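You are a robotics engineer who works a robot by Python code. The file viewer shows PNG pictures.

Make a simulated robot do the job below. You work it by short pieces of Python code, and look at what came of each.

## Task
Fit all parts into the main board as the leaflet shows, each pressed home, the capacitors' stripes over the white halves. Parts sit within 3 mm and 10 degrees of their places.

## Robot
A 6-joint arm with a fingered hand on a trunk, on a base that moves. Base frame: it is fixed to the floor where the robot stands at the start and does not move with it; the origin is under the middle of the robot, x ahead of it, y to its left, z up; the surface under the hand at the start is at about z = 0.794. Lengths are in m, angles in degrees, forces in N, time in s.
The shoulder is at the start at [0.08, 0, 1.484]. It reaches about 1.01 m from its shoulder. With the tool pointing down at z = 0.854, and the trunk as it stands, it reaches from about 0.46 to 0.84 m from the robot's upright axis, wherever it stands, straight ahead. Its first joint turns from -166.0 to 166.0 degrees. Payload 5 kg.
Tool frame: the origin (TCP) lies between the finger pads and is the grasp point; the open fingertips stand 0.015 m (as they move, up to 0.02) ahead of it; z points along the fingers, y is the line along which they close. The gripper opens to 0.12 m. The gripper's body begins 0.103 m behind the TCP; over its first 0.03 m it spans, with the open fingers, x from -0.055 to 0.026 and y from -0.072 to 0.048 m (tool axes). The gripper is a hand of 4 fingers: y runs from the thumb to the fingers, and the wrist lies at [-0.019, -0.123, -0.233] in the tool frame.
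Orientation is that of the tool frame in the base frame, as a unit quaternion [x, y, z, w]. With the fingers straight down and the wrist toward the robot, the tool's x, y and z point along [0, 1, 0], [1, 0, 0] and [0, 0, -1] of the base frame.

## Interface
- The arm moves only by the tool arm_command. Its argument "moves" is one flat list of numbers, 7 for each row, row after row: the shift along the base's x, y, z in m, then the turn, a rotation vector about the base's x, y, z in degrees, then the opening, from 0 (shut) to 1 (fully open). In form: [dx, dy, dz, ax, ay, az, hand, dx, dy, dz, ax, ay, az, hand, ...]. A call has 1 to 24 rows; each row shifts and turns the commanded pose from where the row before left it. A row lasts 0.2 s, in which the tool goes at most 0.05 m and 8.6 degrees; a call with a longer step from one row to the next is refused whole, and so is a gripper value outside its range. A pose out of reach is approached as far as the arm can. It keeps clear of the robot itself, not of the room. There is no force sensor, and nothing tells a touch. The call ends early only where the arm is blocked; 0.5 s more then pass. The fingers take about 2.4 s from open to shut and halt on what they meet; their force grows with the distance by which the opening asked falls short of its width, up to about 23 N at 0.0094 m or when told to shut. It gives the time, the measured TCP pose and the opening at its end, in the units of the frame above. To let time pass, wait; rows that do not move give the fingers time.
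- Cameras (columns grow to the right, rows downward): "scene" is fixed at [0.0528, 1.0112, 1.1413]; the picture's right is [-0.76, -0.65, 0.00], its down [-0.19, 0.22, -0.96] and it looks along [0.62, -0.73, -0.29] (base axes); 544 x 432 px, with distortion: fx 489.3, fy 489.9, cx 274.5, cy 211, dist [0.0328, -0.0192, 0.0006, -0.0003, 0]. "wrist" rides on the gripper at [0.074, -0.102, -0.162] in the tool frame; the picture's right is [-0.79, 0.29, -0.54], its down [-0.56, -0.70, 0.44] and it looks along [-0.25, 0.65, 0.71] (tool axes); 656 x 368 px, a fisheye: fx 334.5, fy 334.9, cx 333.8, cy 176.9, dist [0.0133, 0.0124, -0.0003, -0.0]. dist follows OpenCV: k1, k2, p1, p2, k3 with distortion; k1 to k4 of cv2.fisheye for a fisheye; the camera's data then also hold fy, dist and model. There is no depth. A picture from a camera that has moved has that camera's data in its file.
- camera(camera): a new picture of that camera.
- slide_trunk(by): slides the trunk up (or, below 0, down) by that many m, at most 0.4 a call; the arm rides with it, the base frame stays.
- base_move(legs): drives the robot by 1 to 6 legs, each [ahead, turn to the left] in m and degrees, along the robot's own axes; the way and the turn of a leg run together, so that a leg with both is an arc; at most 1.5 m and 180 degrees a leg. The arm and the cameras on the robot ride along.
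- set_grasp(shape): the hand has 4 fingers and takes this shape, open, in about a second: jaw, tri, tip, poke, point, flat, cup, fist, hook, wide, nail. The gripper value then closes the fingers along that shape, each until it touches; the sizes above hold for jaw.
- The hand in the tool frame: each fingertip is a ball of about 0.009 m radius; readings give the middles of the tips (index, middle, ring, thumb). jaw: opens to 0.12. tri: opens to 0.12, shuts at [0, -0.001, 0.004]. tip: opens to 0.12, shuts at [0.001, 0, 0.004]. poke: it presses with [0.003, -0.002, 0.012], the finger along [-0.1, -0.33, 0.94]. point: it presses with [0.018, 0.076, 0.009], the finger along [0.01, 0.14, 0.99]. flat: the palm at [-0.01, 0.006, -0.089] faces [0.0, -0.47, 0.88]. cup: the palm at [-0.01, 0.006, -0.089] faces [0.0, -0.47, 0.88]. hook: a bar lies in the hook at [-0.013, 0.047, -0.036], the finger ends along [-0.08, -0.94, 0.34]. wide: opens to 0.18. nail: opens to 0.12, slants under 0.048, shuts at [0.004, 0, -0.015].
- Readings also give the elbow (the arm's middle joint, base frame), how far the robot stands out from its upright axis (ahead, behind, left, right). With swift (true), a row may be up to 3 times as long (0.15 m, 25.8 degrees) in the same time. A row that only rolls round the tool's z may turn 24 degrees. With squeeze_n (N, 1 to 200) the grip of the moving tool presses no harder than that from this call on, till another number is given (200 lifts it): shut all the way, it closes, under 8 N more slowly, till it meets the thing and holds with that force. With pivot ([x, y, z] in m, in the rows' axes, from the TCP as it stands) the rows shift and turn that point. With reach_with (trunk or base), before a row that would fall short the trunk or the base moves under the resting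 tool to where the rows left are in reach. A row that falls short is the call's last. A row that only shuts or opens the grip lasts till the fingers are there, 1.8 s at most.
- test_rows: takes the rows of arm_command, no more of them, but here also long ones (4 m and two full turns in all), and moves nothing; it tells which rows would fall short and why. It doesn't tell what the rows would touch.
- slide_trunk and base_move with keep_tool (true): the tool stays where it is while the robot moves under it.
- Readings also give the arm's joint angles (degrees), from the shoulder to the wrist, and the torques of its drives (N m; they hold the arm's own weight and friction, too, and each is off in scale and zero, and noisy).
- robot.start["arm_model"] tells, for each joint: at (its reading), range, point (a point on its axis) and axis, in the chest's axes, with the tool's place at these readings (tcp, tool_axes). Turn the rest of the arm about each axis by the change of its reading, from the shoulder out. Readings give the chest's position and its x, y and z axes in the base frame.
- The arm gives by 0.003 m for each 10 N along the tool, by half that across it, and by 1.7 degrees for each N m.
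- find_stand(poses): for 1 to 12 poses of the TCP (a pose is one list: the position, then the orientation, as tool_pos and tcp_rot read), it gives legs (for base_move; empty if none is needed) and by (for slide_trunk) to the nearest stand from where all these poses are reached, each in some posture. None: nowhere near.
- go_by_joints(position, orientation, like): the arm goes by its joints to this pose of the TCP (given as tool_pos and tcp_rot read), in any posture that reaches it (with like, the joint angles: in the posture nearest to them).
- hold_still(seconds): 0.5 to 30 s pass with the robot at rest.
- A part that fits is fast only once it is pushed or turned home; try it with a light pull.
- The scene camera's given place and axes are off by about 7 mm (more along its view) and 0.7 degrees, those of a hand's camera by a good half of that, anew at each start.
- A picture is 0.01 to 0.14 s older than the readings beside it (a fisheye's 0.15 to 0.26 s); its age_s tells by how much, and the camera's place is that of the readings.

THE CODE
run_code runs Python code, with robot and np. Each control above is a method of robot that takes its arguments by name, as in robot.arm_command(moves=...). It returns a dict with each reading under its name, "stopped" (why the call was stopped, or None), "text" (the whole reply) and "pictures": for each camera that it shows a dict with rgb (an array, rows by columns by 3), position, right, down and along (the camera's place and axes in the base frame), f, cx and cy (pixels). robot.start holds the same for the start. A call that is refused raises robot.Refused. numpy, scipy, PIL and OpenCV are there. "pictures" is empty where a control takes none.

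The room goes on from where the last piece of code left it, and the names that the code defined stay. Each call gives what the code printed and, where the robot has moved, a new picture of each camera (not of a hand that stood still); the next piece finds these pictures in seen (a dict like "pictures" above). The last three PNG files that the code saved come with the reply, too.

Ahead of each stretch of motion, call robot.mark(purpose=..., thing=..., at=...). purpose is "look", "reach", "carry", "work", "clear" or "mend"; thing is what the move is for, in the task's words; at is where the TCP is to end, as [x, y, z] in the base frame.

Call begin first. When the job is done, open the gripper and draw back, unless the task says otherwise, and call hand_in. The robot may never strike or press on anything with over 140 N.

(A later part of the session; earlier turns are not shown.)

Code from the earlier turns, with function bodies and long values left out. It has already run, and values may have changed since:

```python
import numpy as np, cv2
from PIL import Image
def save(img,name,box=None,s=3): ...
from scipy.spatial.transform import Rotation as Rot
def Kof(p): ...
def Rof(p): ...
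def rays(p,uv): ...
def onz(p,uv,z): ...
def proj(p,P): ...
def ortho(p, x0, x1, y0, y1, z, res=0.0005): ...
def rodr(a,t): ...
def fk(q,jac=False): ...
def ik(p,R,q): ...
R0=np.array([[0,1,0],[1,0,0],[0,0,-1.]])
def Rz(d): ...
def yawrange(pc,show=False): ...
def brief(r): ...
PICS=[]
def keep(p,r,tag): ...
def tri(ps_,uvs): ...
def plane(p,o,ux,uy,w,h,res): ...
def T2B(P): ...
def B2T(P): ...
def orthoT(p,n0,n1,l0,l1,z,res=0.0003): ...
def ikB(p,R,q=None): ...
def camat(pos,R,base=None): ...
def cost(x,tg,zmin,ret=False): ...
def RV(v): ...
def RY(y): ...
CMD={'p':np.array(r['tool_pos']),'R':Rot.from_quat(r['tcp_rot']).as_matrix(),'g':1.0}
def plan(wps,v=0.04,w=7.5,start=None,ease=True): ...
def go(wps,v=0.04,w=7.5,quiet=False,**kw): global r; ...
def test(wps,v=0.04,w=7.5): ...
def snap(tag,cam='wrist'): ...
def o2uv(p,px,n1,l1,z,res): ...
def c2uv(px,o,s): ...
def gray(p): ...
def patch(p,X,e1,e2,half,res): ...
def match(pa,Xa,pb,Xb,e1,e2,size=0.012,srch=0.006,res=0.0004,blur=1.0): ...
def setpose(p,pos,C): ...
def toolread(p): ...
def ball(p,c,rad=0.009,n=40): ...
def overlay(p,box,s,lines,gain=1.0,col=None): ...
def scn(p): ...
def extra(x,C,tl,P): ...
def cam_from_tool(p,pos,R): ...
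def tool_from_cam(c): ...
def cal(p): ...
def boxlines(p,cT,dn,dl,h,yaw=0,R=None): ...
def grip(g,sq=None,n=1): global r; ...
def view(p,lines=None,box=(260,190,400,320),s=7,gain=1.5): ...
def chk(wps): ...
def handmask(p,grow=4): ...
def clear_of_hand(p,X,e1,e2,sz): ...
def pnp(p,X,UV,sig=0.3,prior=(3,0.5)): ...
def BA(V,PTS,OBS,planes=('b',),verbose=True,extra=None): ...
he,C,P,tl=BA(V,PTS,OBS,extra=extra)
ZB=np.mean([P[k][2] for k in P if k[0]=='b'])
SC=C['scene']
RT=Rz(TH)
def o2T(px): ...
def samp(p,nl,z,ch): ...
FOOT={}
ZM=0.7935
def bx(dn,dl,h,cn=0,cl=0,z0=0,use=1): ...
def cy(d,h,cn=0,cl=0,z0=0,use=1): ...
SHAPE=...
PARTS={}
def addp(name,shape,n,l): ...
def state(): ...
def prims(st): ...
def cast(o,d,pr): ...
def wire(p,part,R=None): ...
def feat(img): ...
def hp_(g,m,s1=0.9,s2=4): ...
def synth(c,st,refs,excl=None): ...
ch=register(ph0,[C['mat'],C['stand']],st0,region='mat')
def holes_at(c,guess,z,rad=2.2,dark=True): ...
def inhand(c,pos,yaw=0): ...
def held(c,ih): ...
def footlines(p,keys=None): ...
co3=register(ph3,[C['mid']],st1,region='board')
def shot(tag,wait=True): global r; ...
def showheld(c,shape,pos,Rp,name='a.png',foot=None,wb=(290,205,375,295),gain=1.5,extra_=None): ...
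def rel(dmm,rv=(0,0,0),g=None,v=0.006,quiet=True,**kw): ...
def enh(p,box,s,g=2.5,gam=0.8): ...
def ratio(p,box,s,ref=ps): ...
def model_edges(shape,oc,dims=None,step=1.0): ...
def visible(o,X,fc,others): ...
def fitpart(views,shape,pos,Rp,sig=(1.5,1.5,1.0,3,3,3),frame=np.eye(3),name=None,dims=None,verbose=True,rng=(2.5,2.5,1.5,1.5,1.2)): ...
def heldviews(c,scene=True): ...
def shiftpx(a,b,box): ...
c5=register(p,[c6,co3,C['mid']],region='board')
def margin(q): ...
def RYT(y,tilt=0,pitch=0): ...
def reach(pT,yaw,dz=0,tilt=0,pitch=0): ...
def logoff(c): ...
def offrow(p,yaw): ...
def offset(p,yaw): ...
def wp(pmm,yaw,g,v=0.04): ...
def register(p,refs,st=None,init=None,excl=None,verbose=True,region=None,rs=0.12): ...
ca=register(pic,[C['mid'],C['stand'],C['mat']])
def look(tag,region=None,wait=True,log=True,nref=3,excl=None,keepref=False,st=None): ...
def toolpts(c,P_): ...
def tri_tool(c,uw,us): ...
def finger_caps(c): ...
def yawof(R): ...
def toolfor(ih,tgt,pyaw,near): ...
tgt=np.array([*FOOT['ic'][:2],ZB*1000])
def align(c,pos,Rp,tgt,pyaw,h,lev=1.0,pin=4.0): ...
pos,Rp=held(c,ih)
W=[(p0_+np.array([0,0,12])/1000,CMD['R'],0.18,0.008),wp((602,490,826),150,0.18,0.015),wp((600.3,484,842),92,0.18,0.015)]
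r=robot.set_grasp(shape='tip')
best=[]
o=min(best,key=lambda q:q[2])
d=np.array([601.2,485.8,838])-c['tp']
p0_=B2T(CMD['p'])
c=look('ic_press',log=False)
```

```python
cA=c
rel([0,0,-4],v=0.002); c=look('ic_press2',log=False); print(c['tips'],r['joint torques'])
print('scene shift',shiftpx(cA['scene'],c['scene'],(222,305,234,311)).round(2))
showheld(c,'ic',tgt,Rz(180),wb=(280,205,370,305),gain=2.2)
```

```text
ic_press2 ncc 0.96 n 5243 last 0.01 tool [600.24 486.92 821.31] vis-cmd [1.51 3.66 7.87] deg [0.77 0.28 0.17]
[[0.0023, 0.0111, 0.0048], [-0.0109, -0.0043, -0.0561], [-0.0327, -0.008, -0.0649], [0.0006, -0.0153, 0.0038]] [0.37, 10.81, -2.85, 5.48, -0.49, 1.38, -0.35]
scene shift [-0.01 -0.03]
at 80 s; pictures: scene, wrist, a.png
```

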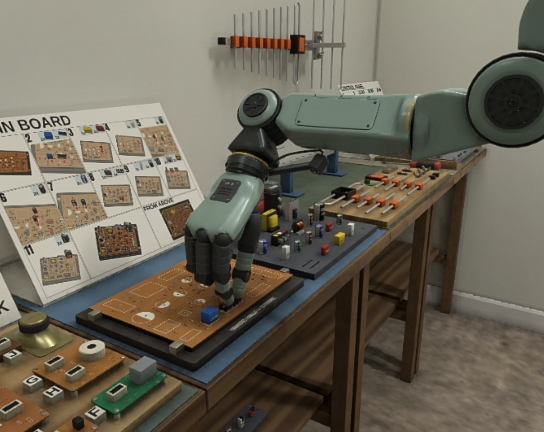

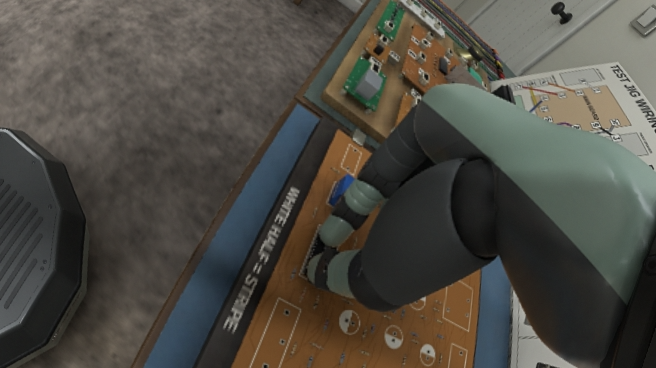

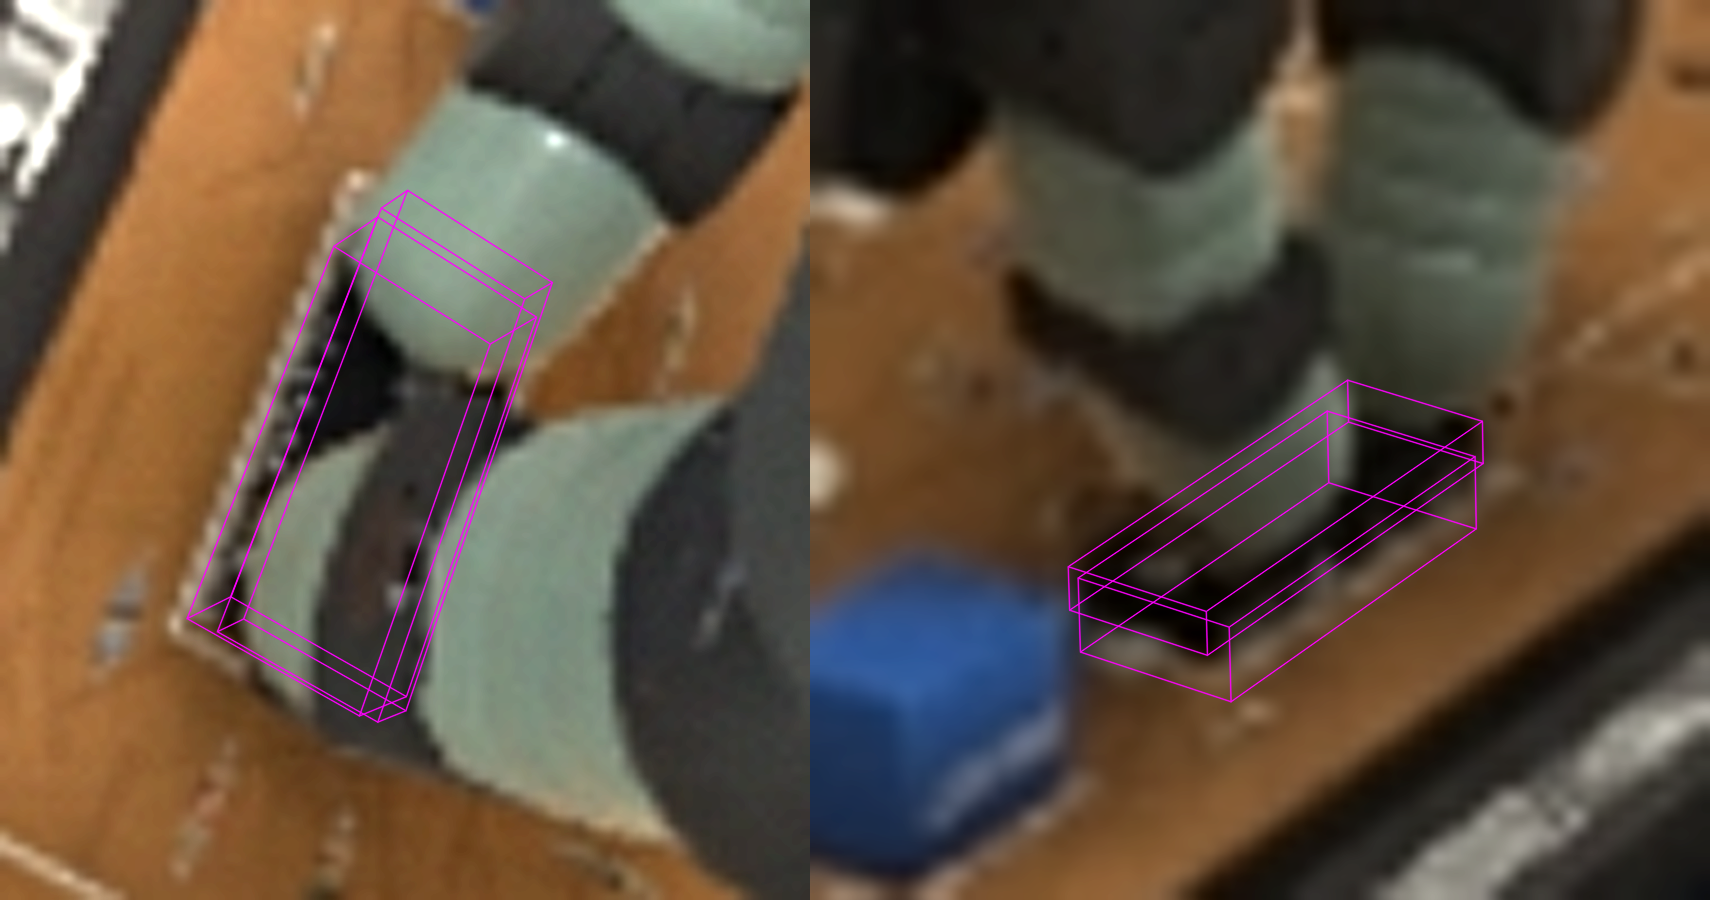

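```python
cloose=register([q for q in PICS if q['tag']=='ic_loose'][0],[C['mid'],c5,co3],verbose=True)
tr=PARTS['relay']['p']
for h in(15.5,16,16.5):
    o=fitpart([(c5,finger_caps(c5),None),(cloose,finger_caps(cloose),None),(scn(ca['scene']),None,None)],'relay',tr,Rz(-90),sig=(1,1,1,2,2,2),dims=[bx(20,15,h)],verbose=False)
    o2=fitpart([(ch,finger_caps(ch),None),(C['mat'],None,None),(SC,None,None)],'relay',np.array([580,43.6,ZM*1000]),np.eye(3),sig=(1,1,1,.1,.1,.3),dims=[bx(20,15,h)],verbose=False)
    print(h,(o[0]-tr).round(2),np.degrees(Rot.from_matrix(o[1]@Rz(90)).as_rotvec()).round(1),round(o[2],2),'mat',round(o2[0][2]-ZM*1000,2),round(o2[2],2))
s_=scn(ca['scene'])
Image.fromarray(np.hstack([enh(s_,(195,300,225,330),26,1.5),overlay(cloose,(312,178,356,224),17,wire(cloose,PARTS['relay']),1.8)[:780]])).save('a.png')
```

```text
ic_loose ncc 0.91 n 4742 last 0.05 tool [600.99 483.69 840.22] vis-cmd [ 2.49  2.52 -0.87] deg [0.14 0.17 0.31]
15.5 [-0.15  0.2   0.35] [ 2.2 -0.5 -0.8] 0.27 mat -0.27 0.23
16 [-0.2   0.14  0.  ] [ 1.8 -0.3 -0.6] 0.34 mat -0.55 0.24
16.5 [-0.25 -0.02 -0.44] [ 1.4 -0.  -0.8] 0.42 mat -0.87 0.28
at 80 s; pictures: a.png
```

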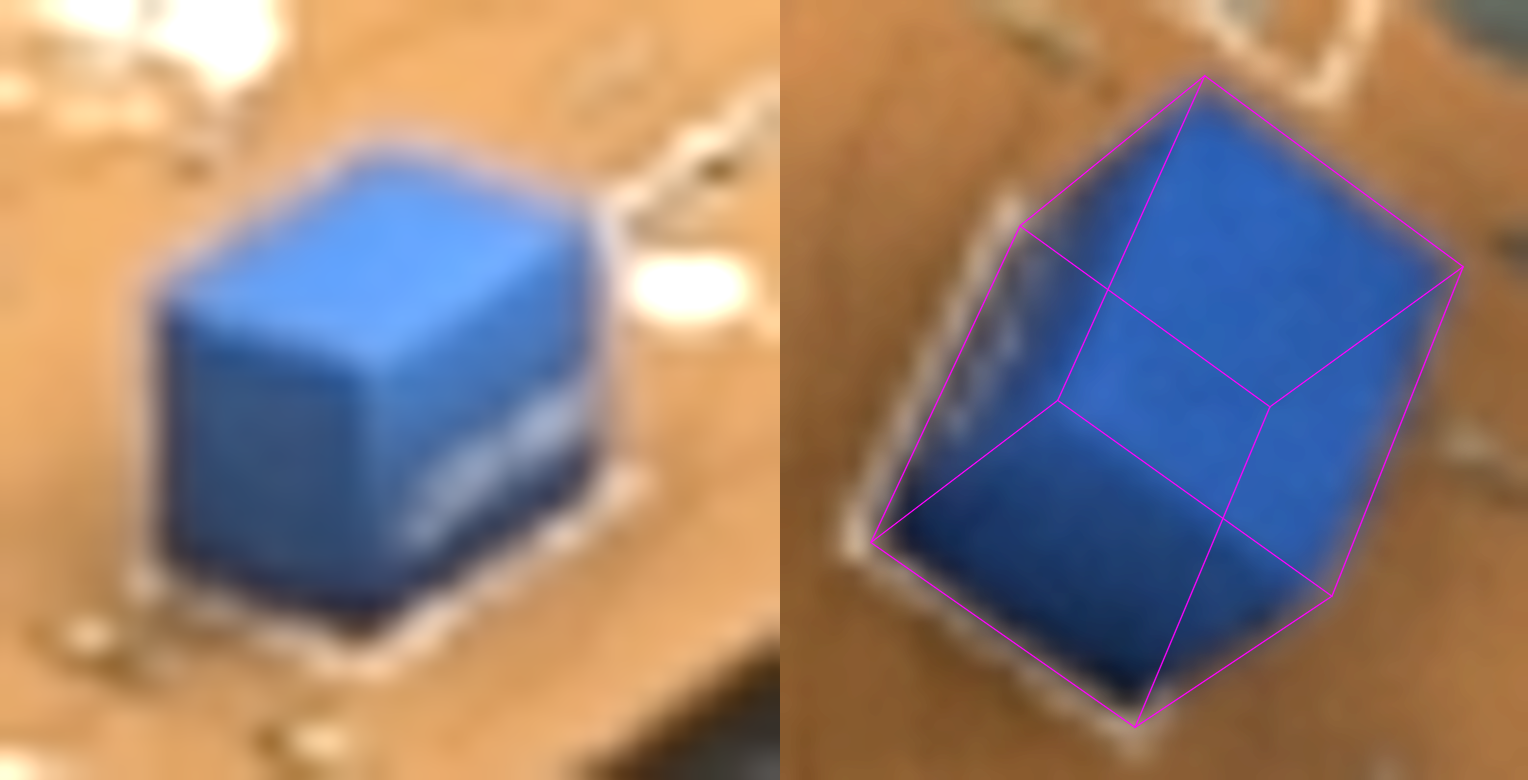

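```python
robot.mark(purpose='work',thing='blue relay',at=[float(x) for x in T2B((0.599,0.537,0.832))])
off=np.array([1.8,2.6,-0.9]); base=lambda p_:(np.array(p_)-off)/1000
sA=c['scene']
go([(base((600,490,838)),RY(90),0.02,0.012),(base((599.6,537.3,838)),RY(90),0.01,0.025),(base((599.6,537.3,827)),RY(90),0.01,0.003)],squeeze_n=3)
c=look('relay_press',log=False); print(c['tips'],r['joint torques'])
print('scene shift',shiftpx(ca['scene'],c['scene'],(203,314,218,324)).round(2))
Image.fromarray(np.hstack([enh(ca['scene'],(195,300,225,330),26,1.5),enh(c['scene'],(195,300,225,330),26,1.5)])).save('a.png')
```

```text
t 82.6 T [0.5983 0.5347 0.8339] err mm [ 0.5 -0.   6. ] deg [0.13 0.22 0.28] w 0.0 tau [1.07, 11.58, -2.75, 7.06, 0.04, 0.44, -0.04]
relay_press ncc 0.90 n 4447 last 0.02 tool [599.82 537.71 833.13] vis-cmd [2.02 3.01 5.23] deg [0.37 0.4  0.3 ]
[[0.0026, 0.0032, 0.0042], [-0.0114, -0.0046, -0.0613], [-0.0335, -0.008, -0.0712], [0.0003, -0.0106, 0.0034]] [1.3, 11.56, -2.55, 6.74, 0.03, 0.66, -0.06]
scene shift [-0.03  0.3 ]
at 84 s; pictures: scene, wrist, a.png
```

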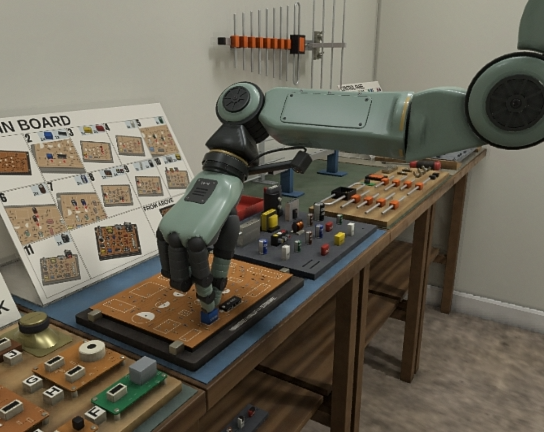

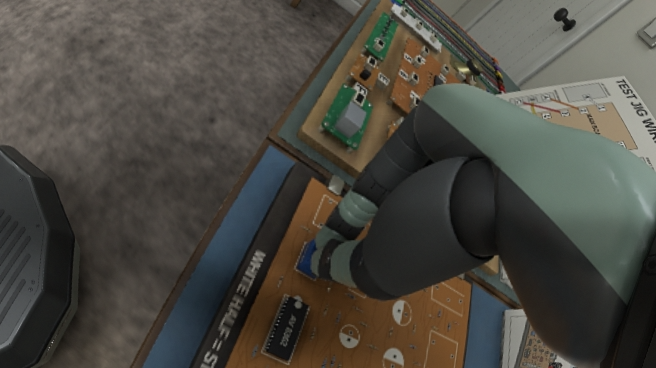

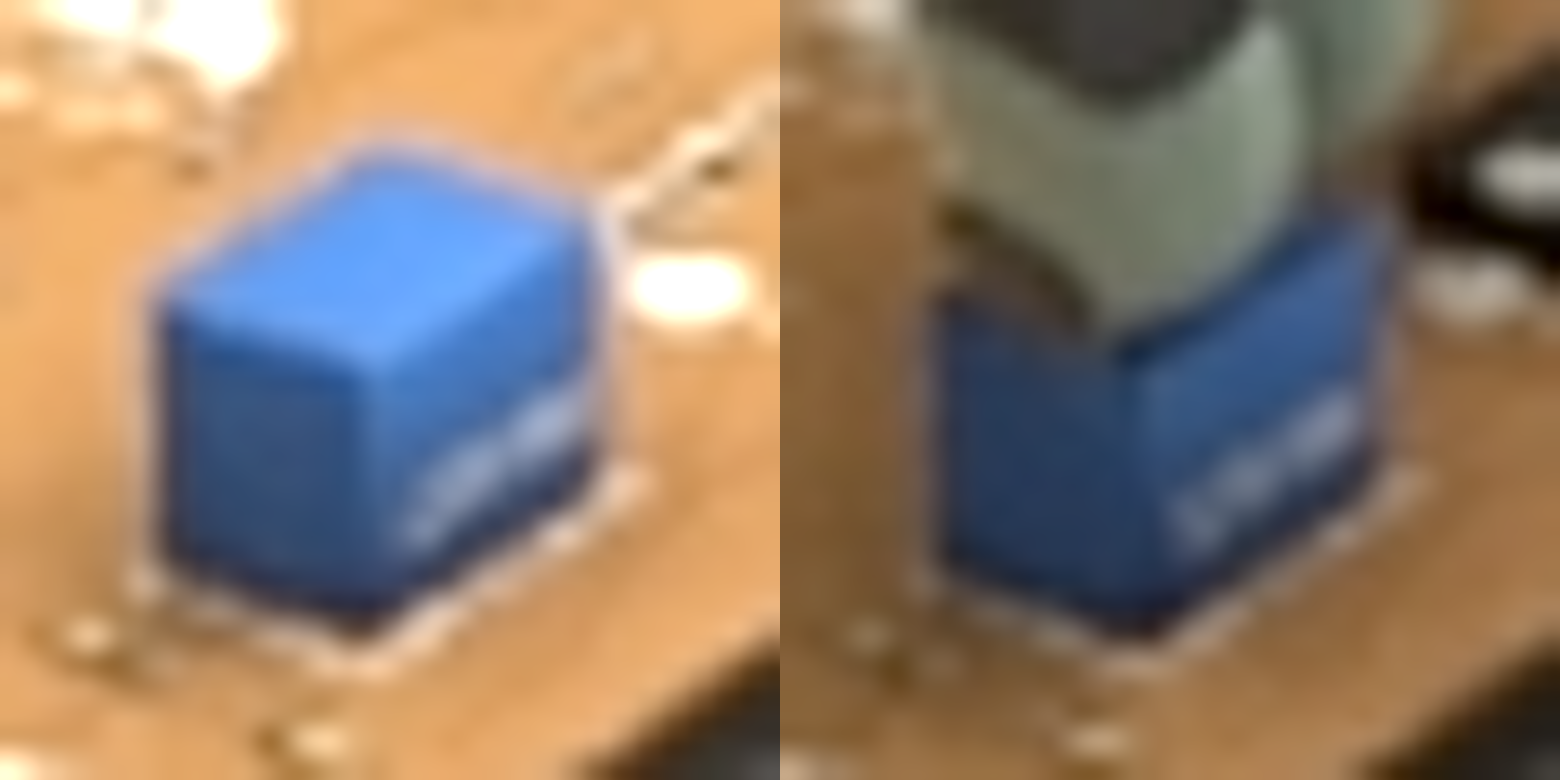

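```python
SHAPE['relay']=[bx(19.5,15,15.3)]; SHAPE['ic']=[bx(13.5,37,4.8,z0=0.5),bx(15.2,34,2.5,use=0)]
def chains(a,b):
    return ([(a,9.0),(a+[1.5,12,-16],9.5),(a+[5,22,-42],10.5),(np.array([10,38,-100.]),11)],[(b,10),(b+[1,-9,-19],12),(b+[0,-23,-56],13),(np.array([0,-38,-105.]),19)])
def spheres(a,b,others):
    out=[]
    for ch_ in chains(a,b):
        for (u,ru),(v,rv) in zip(ch_[:-1],ch_[1:]):
            for s in np.linspace(0,1,7): out.append(np.r_[u+(v-u)*s,ru+(rv-ru)*s])
    for t in others:
        for d in([0,0,0],[0,6,8],[0,11,15],[0,22,14],[0,34,10],[0,36,-10]): out.append(np.r_[t+d,9.5])
    return np.array(out)
def finger_caps(c):
    t=np.array(c['tips'])*1000; s=spheres(t[0],t[3],t[1:3]); return c['tp']+s[:,:3]@c['tR'].T,s[:,3]+0.3
def hand_at(w): return spheres(np.array([1,w/2+8.7,5.]),np.array([0,-w/2-9.5,3.]),[np.array([-11,-4,-55.]),np.array([-33,-8,-64.])])
def sdf(X,q,yaw):
    v=(X-[q[1],q[2],(q[3]+q[4])/2])@Rz(yaw); hz=(q[4]-q[3])/2
    d=np.abs(v)-[q[5]/2,q[6]/2,hz] if q[0]=='b' else np.c_[np.hypot(v[:,0],v[:,1])-q[5]/2,np.abs(v[:,2])-hz]
    return np.linalg.norm(np.maximum(d,0),axis=1)+np.minimum(d.max(1),0)
def clearance(tp,R,w,st,skip=(),extra_s=None):
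    s=hand_at(w)
    if extra_s is not None: s=np.vstack([s,extra_s])
    X=tp+s[:,:3]@R.T; best=(99,None)
    for nm,q,yaw in prims(st):
        if nm in skip or nm in('mat','board','holder'): continue
        d=(sdf(X,q,yaw)-s[:,3]).min()
        if d<best[0]: best=(round(float(d),1),nm)
    return best
fc=finger_caps(ca); s_=scn(ca['scene']); idx=[0,6,13,20,21,27,34,41,42,44,46,48,50]
a=overlay(s_,(270,170,370,275),9,[ball(s_,T2B(fc[0][i]/1000),fc[1][i]/1000) for i in idx],1.8)
b=overlay(ca,(280,100,470,368),3.5,[ball(ca,T2B(fc[0][i]/1000),fc[1][i]/1000) for i in idx[:3]+idx[4:7]],1.8)
Image.fromarray(np.hstack([a[:930],b[:930]])).save('a.png')
# name, place, turn, ball height, widths by pinch direction
JOB=[('yellow','yellow',0),('red1','redA',0),('red2','redB',90),('white1','whiteA',0),('white2','whiteB',90),('green1','greenA',180),('green2','greenB',90),
('brown1','brownA',0),('brown2','brownB',180),('blue1','blueA',90),('blue2','blueB',0),('choke','choke',0),('av','av',0),('tuner','tuner',90),('big','big',180),
('hs1','hsL',90),('trafo','trafo',0),('hs2','hsR',0),('fly','fly',0)]
ZC=dict(yellow=13.5,red=11.5,white=18,green=14,brown=18,blue=18,choke=18,av=14,tuner=31,big=27,hs=33,trafo=34,fly=60)
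WD=dict(yellow=(11,26),red=(9,22),white=(10,13),green=(12.5,)*2,brown=(13,)*2,blue=(16,)*2,choke=(20,27),av=(14,44),tuner=(14,60),big=(25,25),hs=(10,42),trafo=(12,40),fly=(14,44))
st=state()
for nm,fp,turn in JOB:
    sh=PARTS[nm]['shape']; pm_=PARTS[nm]['p']; pb=np.array([*FOOT[fp][:2],ZB*1000]); out=[]
    for y in (range(-120,121,15) if sh in('green','brown','blue','big') else (-90,0,90)):
        for tn in({turn,-turn} if turn==180 else {turn}):
            w=WD[sh][0 if y==0 else 1]; up=[0,0,ZC[sh]+4.5]
            qs=[reach((pm_+up+[0,0,h])/1000,y) for h in(0,30)]+[reach((pb+up+[0,0,h])/1000,y+tn) for h in(0,30)]
            if any(q is None for q in qs): continue
            mg=min(min(margin(q)[0],q[3]-20) for q in qs)
            if mg<0: continue
            out.append('%d>%d m%d %s %s'%(y,y+tn,mg,clearance(pm_+up,Rz(y)@R0,w+10,st,(nm,))[0],clearance(pb+up,Rz(y+tn)@R0,w+6,st,(nm,))[0]))
    print(nm,' | '.join(out)); st[nm].update(p=pb,yaw=float(turn),on='board')
```

```text
yellow -90>-90 m4 0.9 -5.1 | 0>0 m48 5.7 14.0 | 90>90 m8 2.8 -5.1
red1 -90>-90 m15 32.3 51.6 | 0>0 m51 9.8 64.9 | 90>90 m8 33.1 54.4
red2 -90>0 m33 -4.7 1.2 | 0>90 m20 6.7 30.8
white1 -90>-90 m15 3.9 6.1 | 0>0 m53 5.4 27.2 | 90>90 m13 4.9 6.1
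white2 -90>0 m31 33.7 5.5 | 0>90 m27 30.0 25.3
green1 -120>60 m8 5.9 2.6 | -105>75 m14 -0.1 -3.6 | -90>90 m22 -1.1 -4.6 | -75>105 m19 3.4 -3.2 | -60>120 m14 10.8 1.4 | -45>135 m11 6.8 8.4 | 60>-120 m3 8.5 4.4 | 75>-105 m5 3.0 -1.0 | 90>-90 m8 0.6 -3.1 | 105>-75 m9 2.3 -2.5 | 120>-60 m7 7.4 -0.2
green2 -120>-30 m23 22.2 6.1 | -105>-15 m29 27.6 6.6 | -90>0 m37 32.4 9.2 | -75>15 m45 27.0 13.1 | -60>30 m50 18.1 17.5 | -45>45 m44 8.8 11.4 | -30>60 m36 0.6 6.3 | -15>75 m28 -4.6 4.8 | 0>90 m21 -3.5 4.6 | 15>105 m15 3.0 4.8 | 30>120 m10 11.7 6.7 | 45>135 m7 19.8 7.7
brown1 -105>-105 m2 0.8 8.5 | -90>-90 m16 -0.3 12.9 | -75>-75 m21 3.3 18.0 | -60>-60 m28 9.8 22.9 | -45>-45 m35 11.6 27.6 | -30>-30 m43 12.8 30.8 | -15>-15 m50 7.6 26.1 | 0>0 m51 4.5 21.2 | 15>15 m45 5.0 16.4 | 30>30 m37 7.4 11.7 | 45>45 m30 11.2 8.3 | 60>60 m23 8.3 6.7 | 75>75 m17 3.2 7.8 | 90>90 m13 1.0 11.2 | 105>105 m8 2.5 15.8
brown2 -120>60 m13 2.1 13.9 | -105>75 m28 -4.9 13.8 | -90>90 m24 -6.9 9.6 | -75>105 m18 -2.6 7.0 | -60>120 m14 5.3 6.8
blue1 -120>-30 m11 8.5 6.9 | -105>-15 m15 4.7 3.2 | -90>0 m21 4.3 2.3 | -75>15 m29 5.6 3.3 | -60>30 m37 10.3 7.7 | -45>45 m45 8.7 12.6 | -30>60 m43 4.0 14.6 | -15>75 m36 1.5 19.0 | 0>90 m30 3.1 24.8 | 15>105 m21 7.2 24.7
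blue2 -105>-105 m7 24.3 -1.4 | -90>-90 m13 30.9 -3.6 | -75>-75 m18 24.4 -2.7 | -60>-60 m24 16.7 1.6 | -45>-45 m32 9.0 5.7 | -30>-30 m40 3.4 7.3 | -15>-15 m48 1.2 3.9 | 0>0 m50 0.8 3.3 | 15>15 m43 2.2 5.8 | 30>30 m36 6.3 9.9 | 45>45 m29 13.4 4.0 | 60>60 m22 20.9 -0.2 | 75>75 m17 27.4 -2.8 | 90>90 m9 31.0 -4.8
choke -90>-90 m8 7.6 -6.3 | 0>0 m49 -2.0 0.5
av -90>-90 m6 28.5 4.1 | 0>0 m53 -0.8 10.2
tuner -90>0 m26 1.8 10.0 | 0>90 m12 7.9 17.7
big -120>60 m6 17.7 7.9 | -105>75 m25 25.3 2.4 | -90>90 m31 32.6 -0.7 | -75>105 m23 39.6 -0.3 | -60>120 m1 36.1 3.5
hs1 -90>0 m5 33.7 -3.3 | 0>90 m14 61.5 22.1
trafo 0>0 m47 25.3 19.1
hs2 -90>-90 m11 20.2 -6.6 | 0>0 m37 -16.3 5.5
fly -90>-90 m3 99 15.8 | 0>0 m28 99 36.1
at 84 s; pictures: a.png
```

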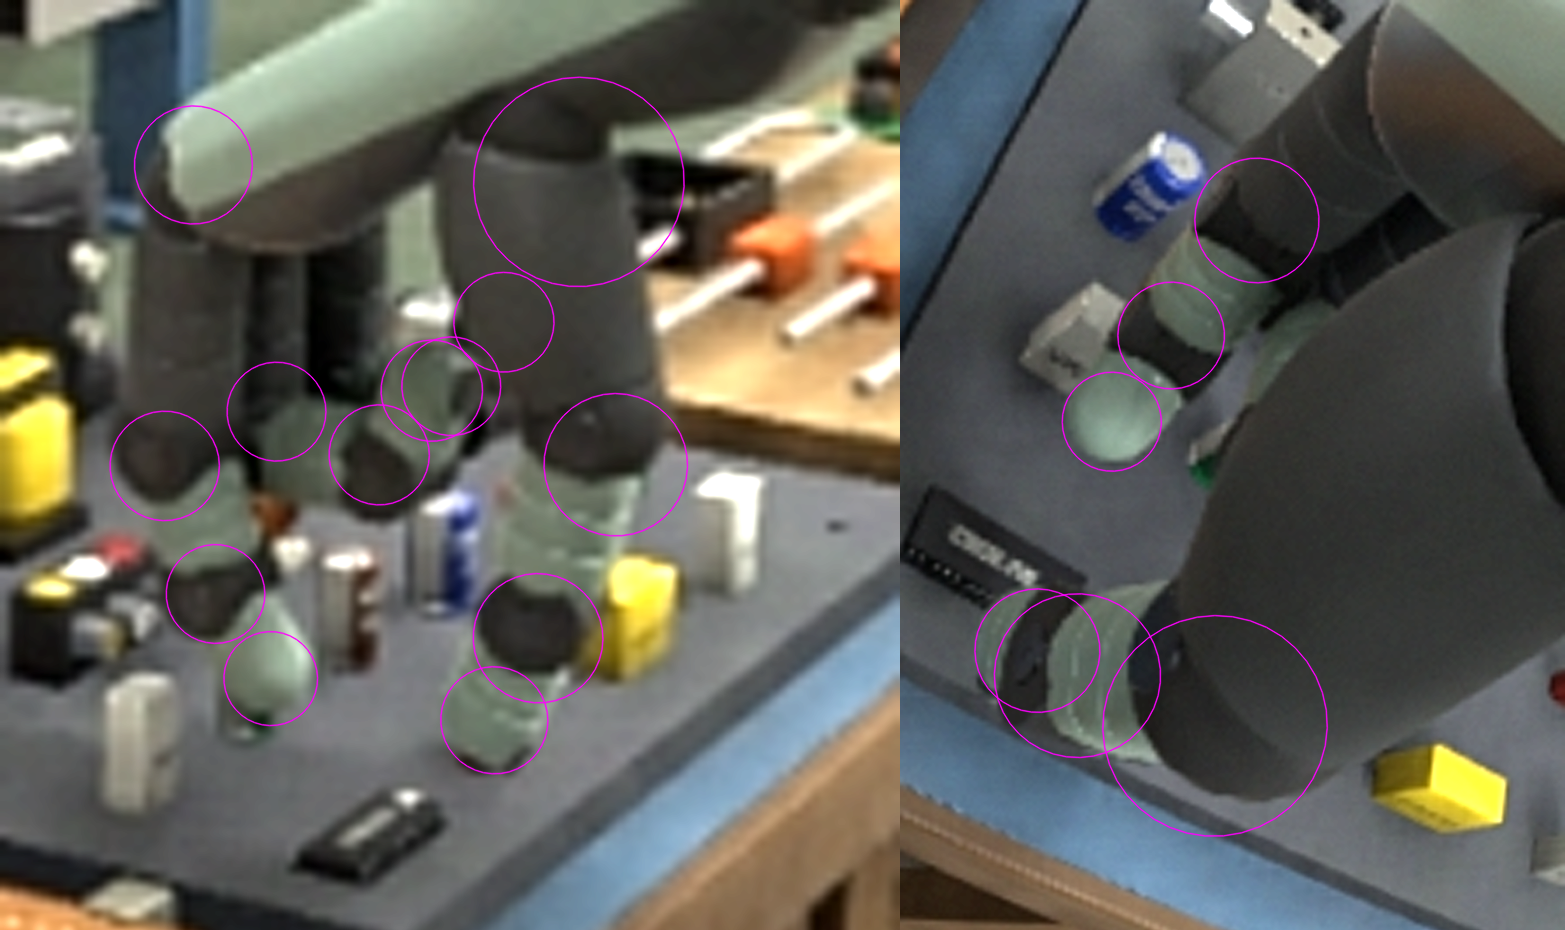

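```python
def cmdvis():
    y=yawof(RT.T@CMD['R']); p_=B2T(CMD['p'])*1000
    if 'yaw' in CMD: y=CMD['yaw']+(y-CMD['yaw']+180)%360-180
    return p_,y
def heldspheres(shape,ih_):
    out=[]
    for q in SHAPE[shape]:
        for a in np.linspace(-.5,.5,max(2,int(q[5]/8)+1)):
            for b in np.linspace(-.5,.5,max(2,int(q[6]/8)+1)):
                k=1/max(1e-6,2*np.hypot(a,b)) if q[0]=='c' and np.hypot(a,b)>0.5 else 1
                for z in(q[3]-(4.5 if q[3]<1 else 0),(q[3]+q[4])/2): out.append(np.r_[ih_[0]+ih_[1]@[q[1]+a*k*q[5],q[2]+b*k*q[6],z],0.5])
    return np.array(out)
def arc(end,yaw1,g1,h,up0=10,dn1=12,v0=7,v1=9,vmax=42,R1=None):
    """dense, rounded path from the commanded pose to 'end' (mm, command frame) over the height h"""
    P0,y0=cmdvis(); P3=np.array(end,float); D=P3-P0; D[2]=0; L=np.linalg.norm(D); u=D/max(L,1e-6); rr=min(L/2,45)
    h=max(h,P0[2]+up0,P3[2]+dn1); A=np.r_[P0[:2],h]; B=np.r_[P3[:2],h]; t=np.linspace(0,1,25)[:,None]
    a0=P0+[0,0,up0]; b1=P3+[0,0,dn1]
    ka=max(a0[2],h-max(14,0.4*(h-a0[2]))); kb=max(b1[2],h-max(14,0.4*(h-b1[2]))); a1=np.r_[P0[:2],ka]; b0=np.r_[P3[:2],kb]
    seg=[P0+(a1-P0)*t,(1-t)**2*a1+2*t*(1-t)*A+t*t*(A+u*rr),A+u*rr+(B-A-2*u*rr)*t,(1-t)**2*(B-u*rr)+2*t*(1-t)*B+t*t*b0,b0+(P3-b0)*t]
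    Pp=np.vstack(seg); s=np.r_[0,np.cumsum(np.linalg.norm(np.diff(Pp,axis=0),axis=1)+1e-6)]; ss=np.linspace(0,s[-1],600)
    Pp=np.stack([np.interp(ss,s,Pp[:,k]) for k in range(3)],1); sa=ka-P0[2]; sb=s[-1]-(kb-P3[2])
    f=np.clip((ss-sa)/max(sb-sa,1e-6),0,1); Y=y0+(yaw1-y0)*f; G=CMD['g']+(g1-CMD['g'])*f
    v=np.minimum(vmax,np.minimum(np.sqrt(v0**2+14*np.maximum(ss-5,0)),np.sqrt(v1**2+14*np.maximum(s[-1]-ss-4,0))))
    dt=np.maximum(np.diff(ss)/v[1:],np.abs(np.diff(Y))/8.2); T=np.r_[0,np.cumsum(dt)]; n=int(np.ceil(T[-1])); tk=np.linspace(0,T[-1],n+1)[1:]
    Dl=Rot.from_matrix(CMD['R']@RY(y0).T).as_rotvec(); De=np.zeros(3) if R1 is None else Rot.from_matrix(R1@RY(yaw1).T).as_rotvec(); W=[]
    for q in tk:
        ff=np.interp(q,T,f)
        W.append((np.array([np.interp(q,T,Pp[:,k]) for k in range(3)])/1000,Rot.from_rotvec(Dl*(1-ff)+De*ff).as_matrix()@RY(np.interp(q,T,Y)),float(np.interp(q,T,G)),0.05))
    return W,(Pp,Y,G,f)
def travel(endvis,yaw1,g1,w0,w1,hs=None,skip=(),marg=7,hmin=0,run=True,R1=None,**kw):
    end=np.array(endvis,float)-offset(endvis,yaw1); st=state(); P0,y0=cmdvis()
    for h in np.arange(max(P0[2]+kw.get('up0',10)+3,end[2]+kw.get('dn1',12)+3,hmin),960,4.0):
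        W,(Pp,Y,G,f)=arc(end,yaw1,g1,h,R1=R1,**kw); worst=(99,None)
        ends=[clearance(Pp[i]+offset(Pp[i],Y[i]),Rz(Y[i])@R0,w,st,skip,hs)[0] for i,w in((0,w0),(-1,w1))]
        for i in range(0,600,6):
            if f[i]<=0 or f[i]>=1: continue
            cl_=clearance(Pp[i]+offset(Pp[i],Y[i]),Rz(Y[i])@R0,w0+(w1-w0)*f[i],st,skip,hs)
            need=min(marg,ends[0]+f[i]*150,ends[1]+(1-f[i])*150)
            if cl_[0]-need<worst[0]: worst=(cl_[0]-need,cl_[1])
        if worst[0]>=0: break
    print('h %.0f rows %d'%(h,len(W)),'ends',ends)
    if not chk(W): raise RuntimeError('reach')
    if run: go(W,w=8.59); CMD['yaw']=yaw1
    return W
CMD['yaw']=90
J={}
def hover(name,yaw,w,extra_open=11,zc=None,dxy=(0,0),up0=14,**kw):
    sh=PARTS[name]['shape']; zc=ZC[sh] if zc is None else zc; top=max(q[4] for q in SHAPE[sh]); pm_=PARTS[name]['p']
    J.clear(); J.update(name=name,shape=sh,yaw=yaw,w=w,zc=zc,dxy=np.array(dxy,float),g=(w+extra_open)/120)
    robot.mark(purpose='reach',thing=THING[sh],at=[float(x) for x in T2B((pm_+[*dxy,zc+4.5])/1000)])
    travel(grasp_tp(pm_)+[0,0,top+13-zc],yaw,J['g'],CMD['g']*120,w+extra_open,up0=up0,**kw)
    c=look(name+'_hover',keepref=True); J['hover']=c
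    o=fitpart(heldviews(c),sh,pm_,np.eye(3),sig=(.6,.6,.3,.2,.2,.5),name=name); J['pm']=o[0]; print('part',o[0].round(2),'map',pm_.round(2))
    return c
def grasp_tp(pm_): return pm_+[*J['dxy'],J['zc']+4.5]-Rz(J['yaw'])@R0@[0.8,-1.2,0]
THING=dict(yellow='yellow capacitor',red='red capacitor',white='white resistor',green='green capacitor',brown='brown capacitor',blue='blue capacitor',big='large capacitor',choke='choke',av='jack block',tuner='tuner',hs='heat sink',trafo='transformer',fly='flyback transformer')
def take(sq=12,pm_=None):
    c=J['hover']; pm_=(J['pm']+PARTS[J['name']]['p'])/2 if pm_ is None else pm_; pm_=np.r_[pm_[:2],ZM*1000]; J['pm']=pm_
    d=grasp_tp(pm_)-c['tp']; p0_=B2T(CMD['p']); print('corr',d.round(1))
    go([(p0_+np.r_[d[:2],-5]/1000,CMD['R'],J['g'],0.006),(p0_+d/1000,CMD['R'],J['g'],0.008)],quiet=True)
    grip(0.0,sq); c=look(J['name']+'_grip',wait=False,log=False,excl=heldmask(J['hover'])); J['grip']=c
    o=fitpart(heldviews(c),J['shape'],pm_,np.eye(3),sig=(1,1,.3,1.5,1.5,2),name=J['name']); J['ih']=(c['tR'].T@(o[0]-c['tp']),c['tR'].T@o[1]); print('in hand',J['ih'][0].round(2))
    return c
def heldmask(c):
    k=cam_from_tool(c,np.zeros(3),np.eye(3)); m=np.zeros((368,656),np.uint8); R=(Rz(J['yaw'])@R0).T; o=-R@[*J['dxy'],J['zc']+4.5]
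    pts=[o+R@[q[1]+a*q[5]/2,q[2]+b*q[6]/2,z] for q in SHAPE[J['shape']] for a in(-1,1) for b in(-1,1) for z in(q[3]-(5 if q[3]<1 else 0),q[4])]
    cv2.fillConvexPoly(m,cv2.convexHull(proj(k,np.array(pts)/1000).astype(np.int32)),1); return cv2.dilate(m,np.ones((13,13),np.uint8))>0
def carry(fp,turn,h=9,**kw):
    nm=J['name']; tgt=np.array([*FOOT[fp][:2],ZB*1000])+J.get('tadj',0); J.update(fp=fp,turn=turn,tgt=tgt); PARTS[nm]['on']='hand'
    tp,ty=toolfor(J['ih'],tgt,turn,J['yaw']+turn)
    robot.mark(purpose='carry',thing=THING[J['shape']],at=[float(x) for x in T2B(tp/1000)])
    travel(tp+[0,0,h],ty,0,J['w'],J['w'],hs=heldspheres(J['shape'],J['ih']),v0=5,**kw)
    return measure('over',keepref=True,log=True)
def measure(tag,keepref=False,log=False,sig=(1,1,.7,2,2,2),show=True,scene=True):
    c=look(J['name']+'_'+tag,excl=heldmask(J['hover']),keepref=keepref,log=log); pos,Rp=held(c,J['ih'])
    o=fitpart(heldviews(c,scene),J['shape'],pos,Rp,sig=sig,frame=c['tR'],name=J['name']); J['c']=c; J['fit']=o; J['pred']=(pos,Rp)
    print('pred',(pos-J['tgt']).round(2),'fit',(o[0]-J['tgt']).round(2),'rot',np.degrees(Rot.from_matrix(o[1]@Rz(-J['turn'])).as_rotvec()).round(1),'tips',c['tips'][0],c['tips'][3],'tau',r['joint torques'])
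    if show: showheld(c,J['shape'],o[0],o[1],foot=J['fp'],wb=WB.get(J['shape'],(285,205,375,305)),gain=1.8)
    return c
WB={}
c=hover('yellow',0,11,up0=16)
print('relay shift',shiftpx(ca['scene'],c['scene'],(200,305,222,326)).round(2))
for nm in('relay','ic'):
    o=fitpart([(scn(c['scene']),None,None)]+([(register([q for q in PICS if q['tag']=='relay_press'][0],[C['mid'],c5],verbose=False),None,None)] if nm=='ic' else []),nm,PARTS[nm]['p'],Rz(PARTS[nm]['yaw']),sig=(.3,.3,1,2,2,1))
s_=scn(c['scene']); Image.fromarray(overlay(s_,(195,288,250,330),20,wire(s_,PARTS['ic'])[:2]+wire(s_,PARTS['relay'])[:2],1.4)).save('b.png')
showheld(c,'yellow',J['pm'],np.eye(3),wb=(270,205,375,315),gain=1.8)
```

```text
h 847 rows 16 ends [-5.0, 10.0]
ik ok True lo [ -5.  -1.   0.  78.  23. -88. -84.] hi [ 37.  14.   0.  98.  37. -65. -40.]
t 89.3 T [0.5802 0.1536 0.832 ] err mm [-0.8  1.5  0.1] deg [ 0.31 -0.19  0.16] w 0.02 tau [0.47, 10.89, -3.02, 12.6, 0.94, 1.27, 0.18]
yellow_hover ncc 0.95 n 25331 last 0.07 tool [580.8  153.09 831.41] vis-cmd [-0.18  0.92 -0.5 ] deg [ 0.37 -0.13  0.16]
fit [-0.12  0.23 -0.38 -0.01 -0.09 -0.02] +- [0.15 0.13 0.24 0.19 0.19 0.38] n [93, 150] cost 10.8
part [579.91 153.37 793.12] map [580.02 153.14 793.5 ]
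relay shift [-0.34  0.29]
fit [-0.12 -0.16  0.4  -0.12 -0.41  0.58] +- [0.22 0.25 0.22 1.01 1.12 0.84] n [148] cost 8.3
fit [-0.65 -0.7  -0.07  0.18 -6.97  0.11] +- [0.09 0.07 0.17 0.57 1.1  0.3 ] n [105, 123] cost 40.0
at 90 s; pictures: scene, wrist, b.png, a.png
```

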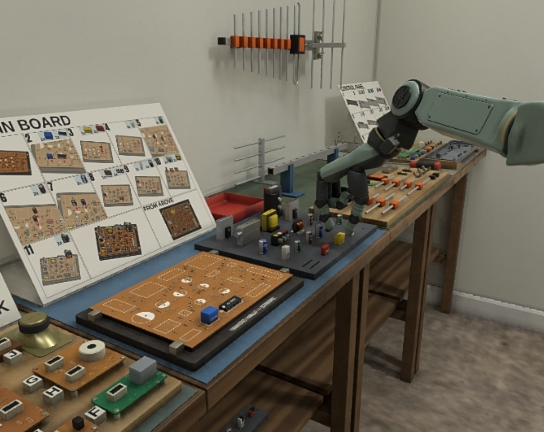

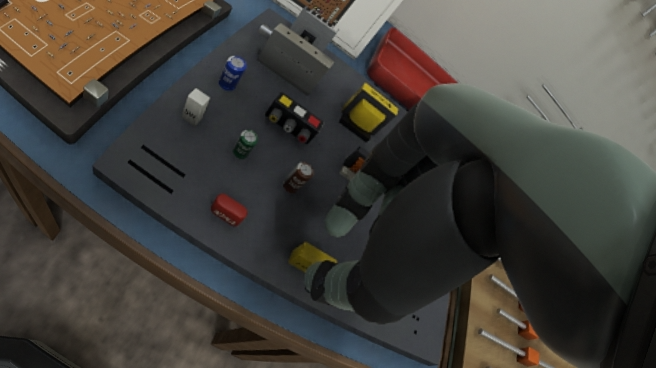

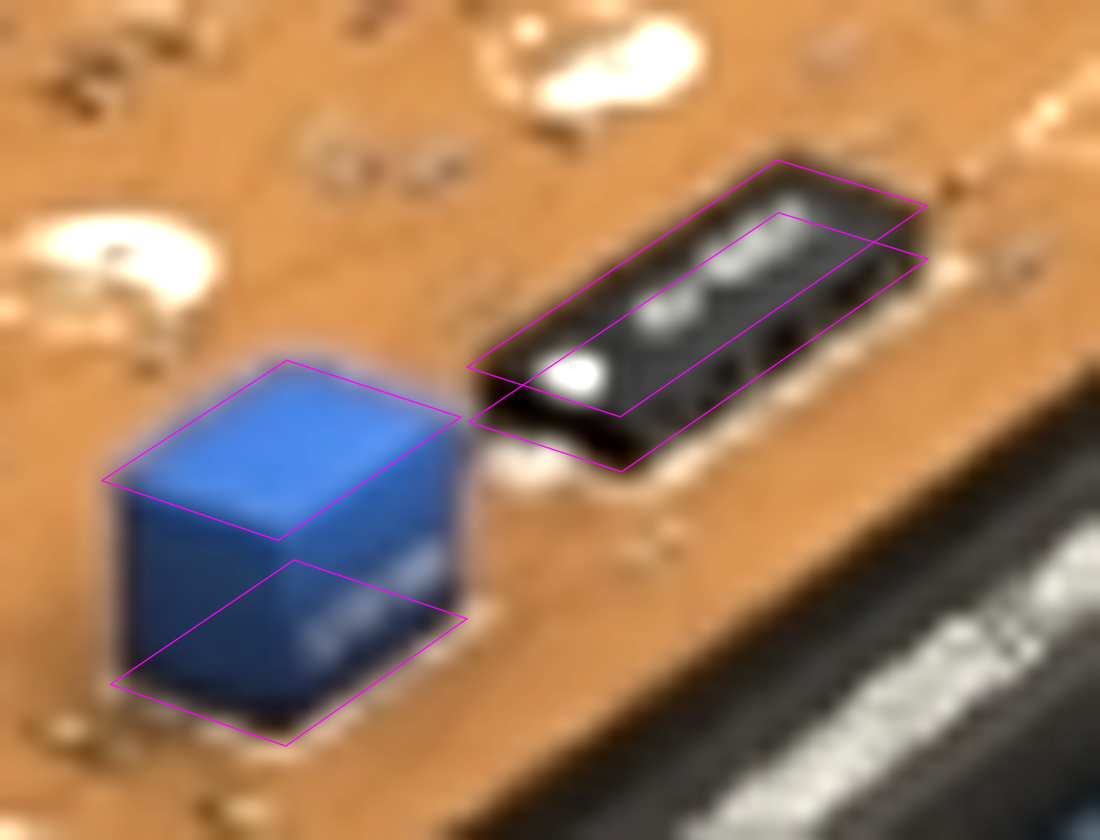

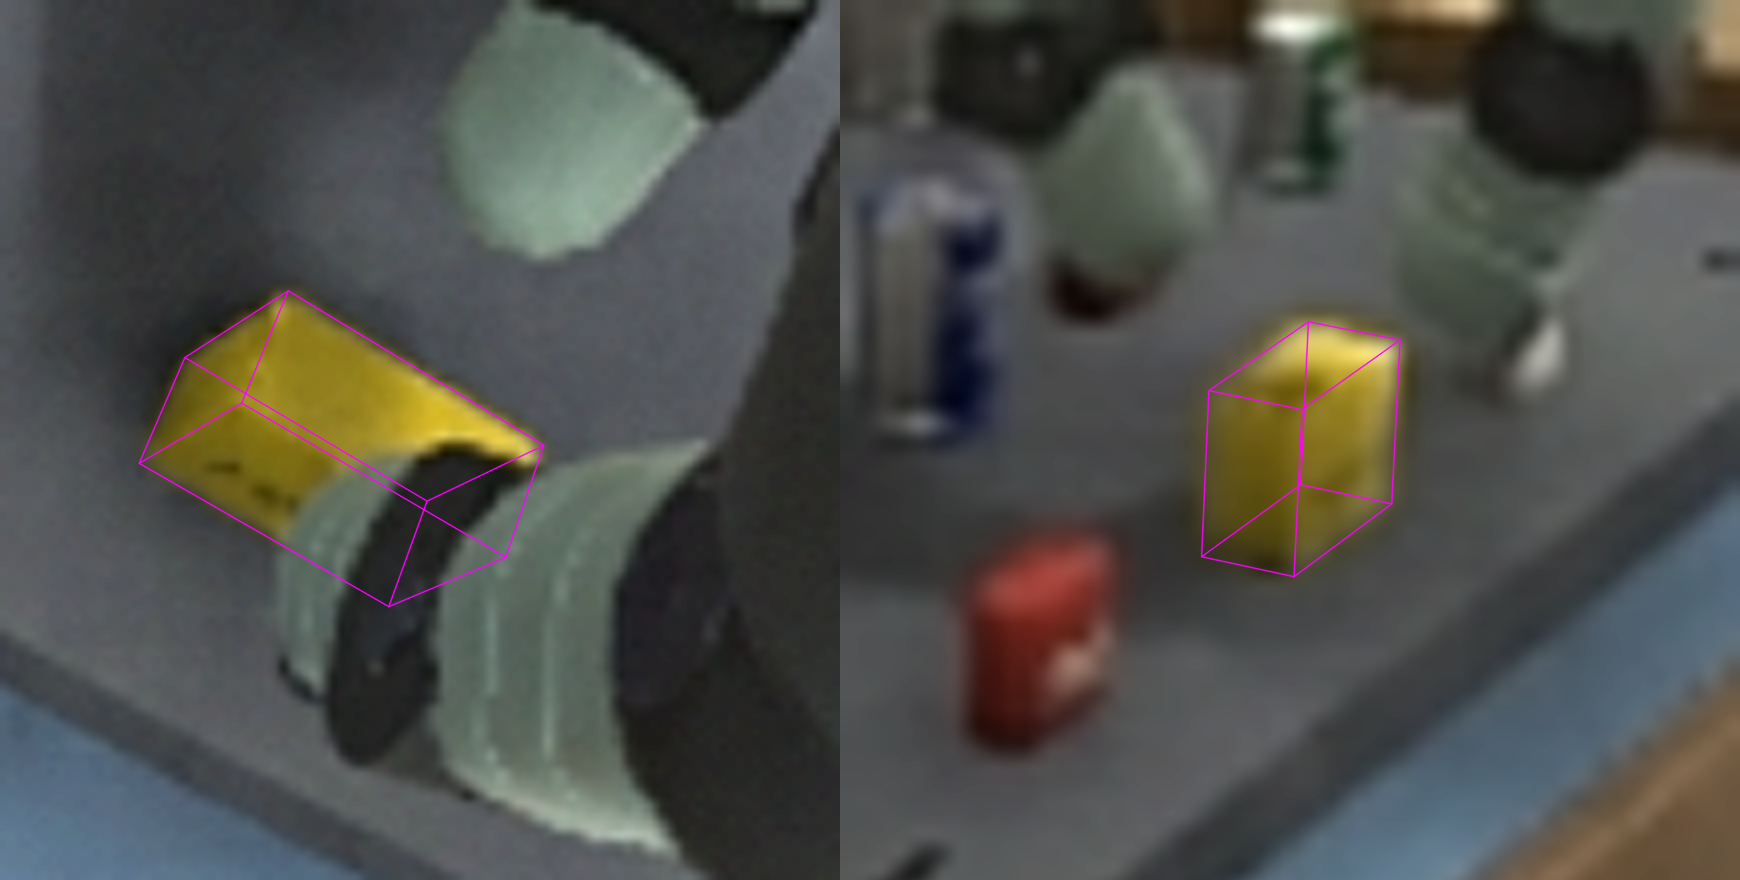

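```python
take(12); c=carry('yellow',0)
```

```text
corr [  0.4  -0.6 -19.9]
t 92.4 grip w 0.0036 tips [0.0031, 0.0101, 0.0049] [0.0002, -0.0137, 0.0033] err [0.7 1.4 0.1] None
yellow_grip ncc 0.99 n 26892 last 0.04 tool [582.18 152.12 810.55] vis-cmd [ 0.83  0.58 -1.45] deg [ 0.4  -0.14  0.16]
fit [0.43 0.42 0.14 0.82 1.03 5.45] +- [0.18 0.12 0.25 0.52 0.78 0.47] n [90, 110] cost 12.5
in hand [ 1.61 -2.04 16.92]
h 853 rows 17 ends [7.9, 6.1]
ik ok True lo [-32.  -9.   0.  91. -24. -68. -42.] hi [ 37.   1.   0. 107.  24. -61.  43.]
t 96.3 T [0.5977 0.5756 0.8294] err mm [ 0.6  1.  -0.3] deg [0.   0.   0.41] w 0.0046 tau [1.72, 10.96, -2.97, 12.66, -0.56, 1.15, 0.17]
yellow_over ncc 0.88 n 2703 last 0.01 tool [597.41 574.41 828.76] vis-cmd [ 0.25 -0.21 -0.98] deg [0.24 0.02 0.35]
fit [-0.49  0.04  0.61  0.08 -0.06  2.32] +- [0.2  0.33 0.4  0.99 0.74 0.7 ] n [78, 78] cost 8.4
pred [-0.75 -1.75  8.46] fit [-0.77 -2.24  7.85] rot [ 0.7  1.3 -2. ] tips [0.002, 0.0094, 0.0048] [0.0002, -0.0137, 0.0033] tau [0.78, 10.94, -2.53, 12.58, -0.59, 1.28, 0.13]
at 97 s; pictures: scene, wrist, a.png
```

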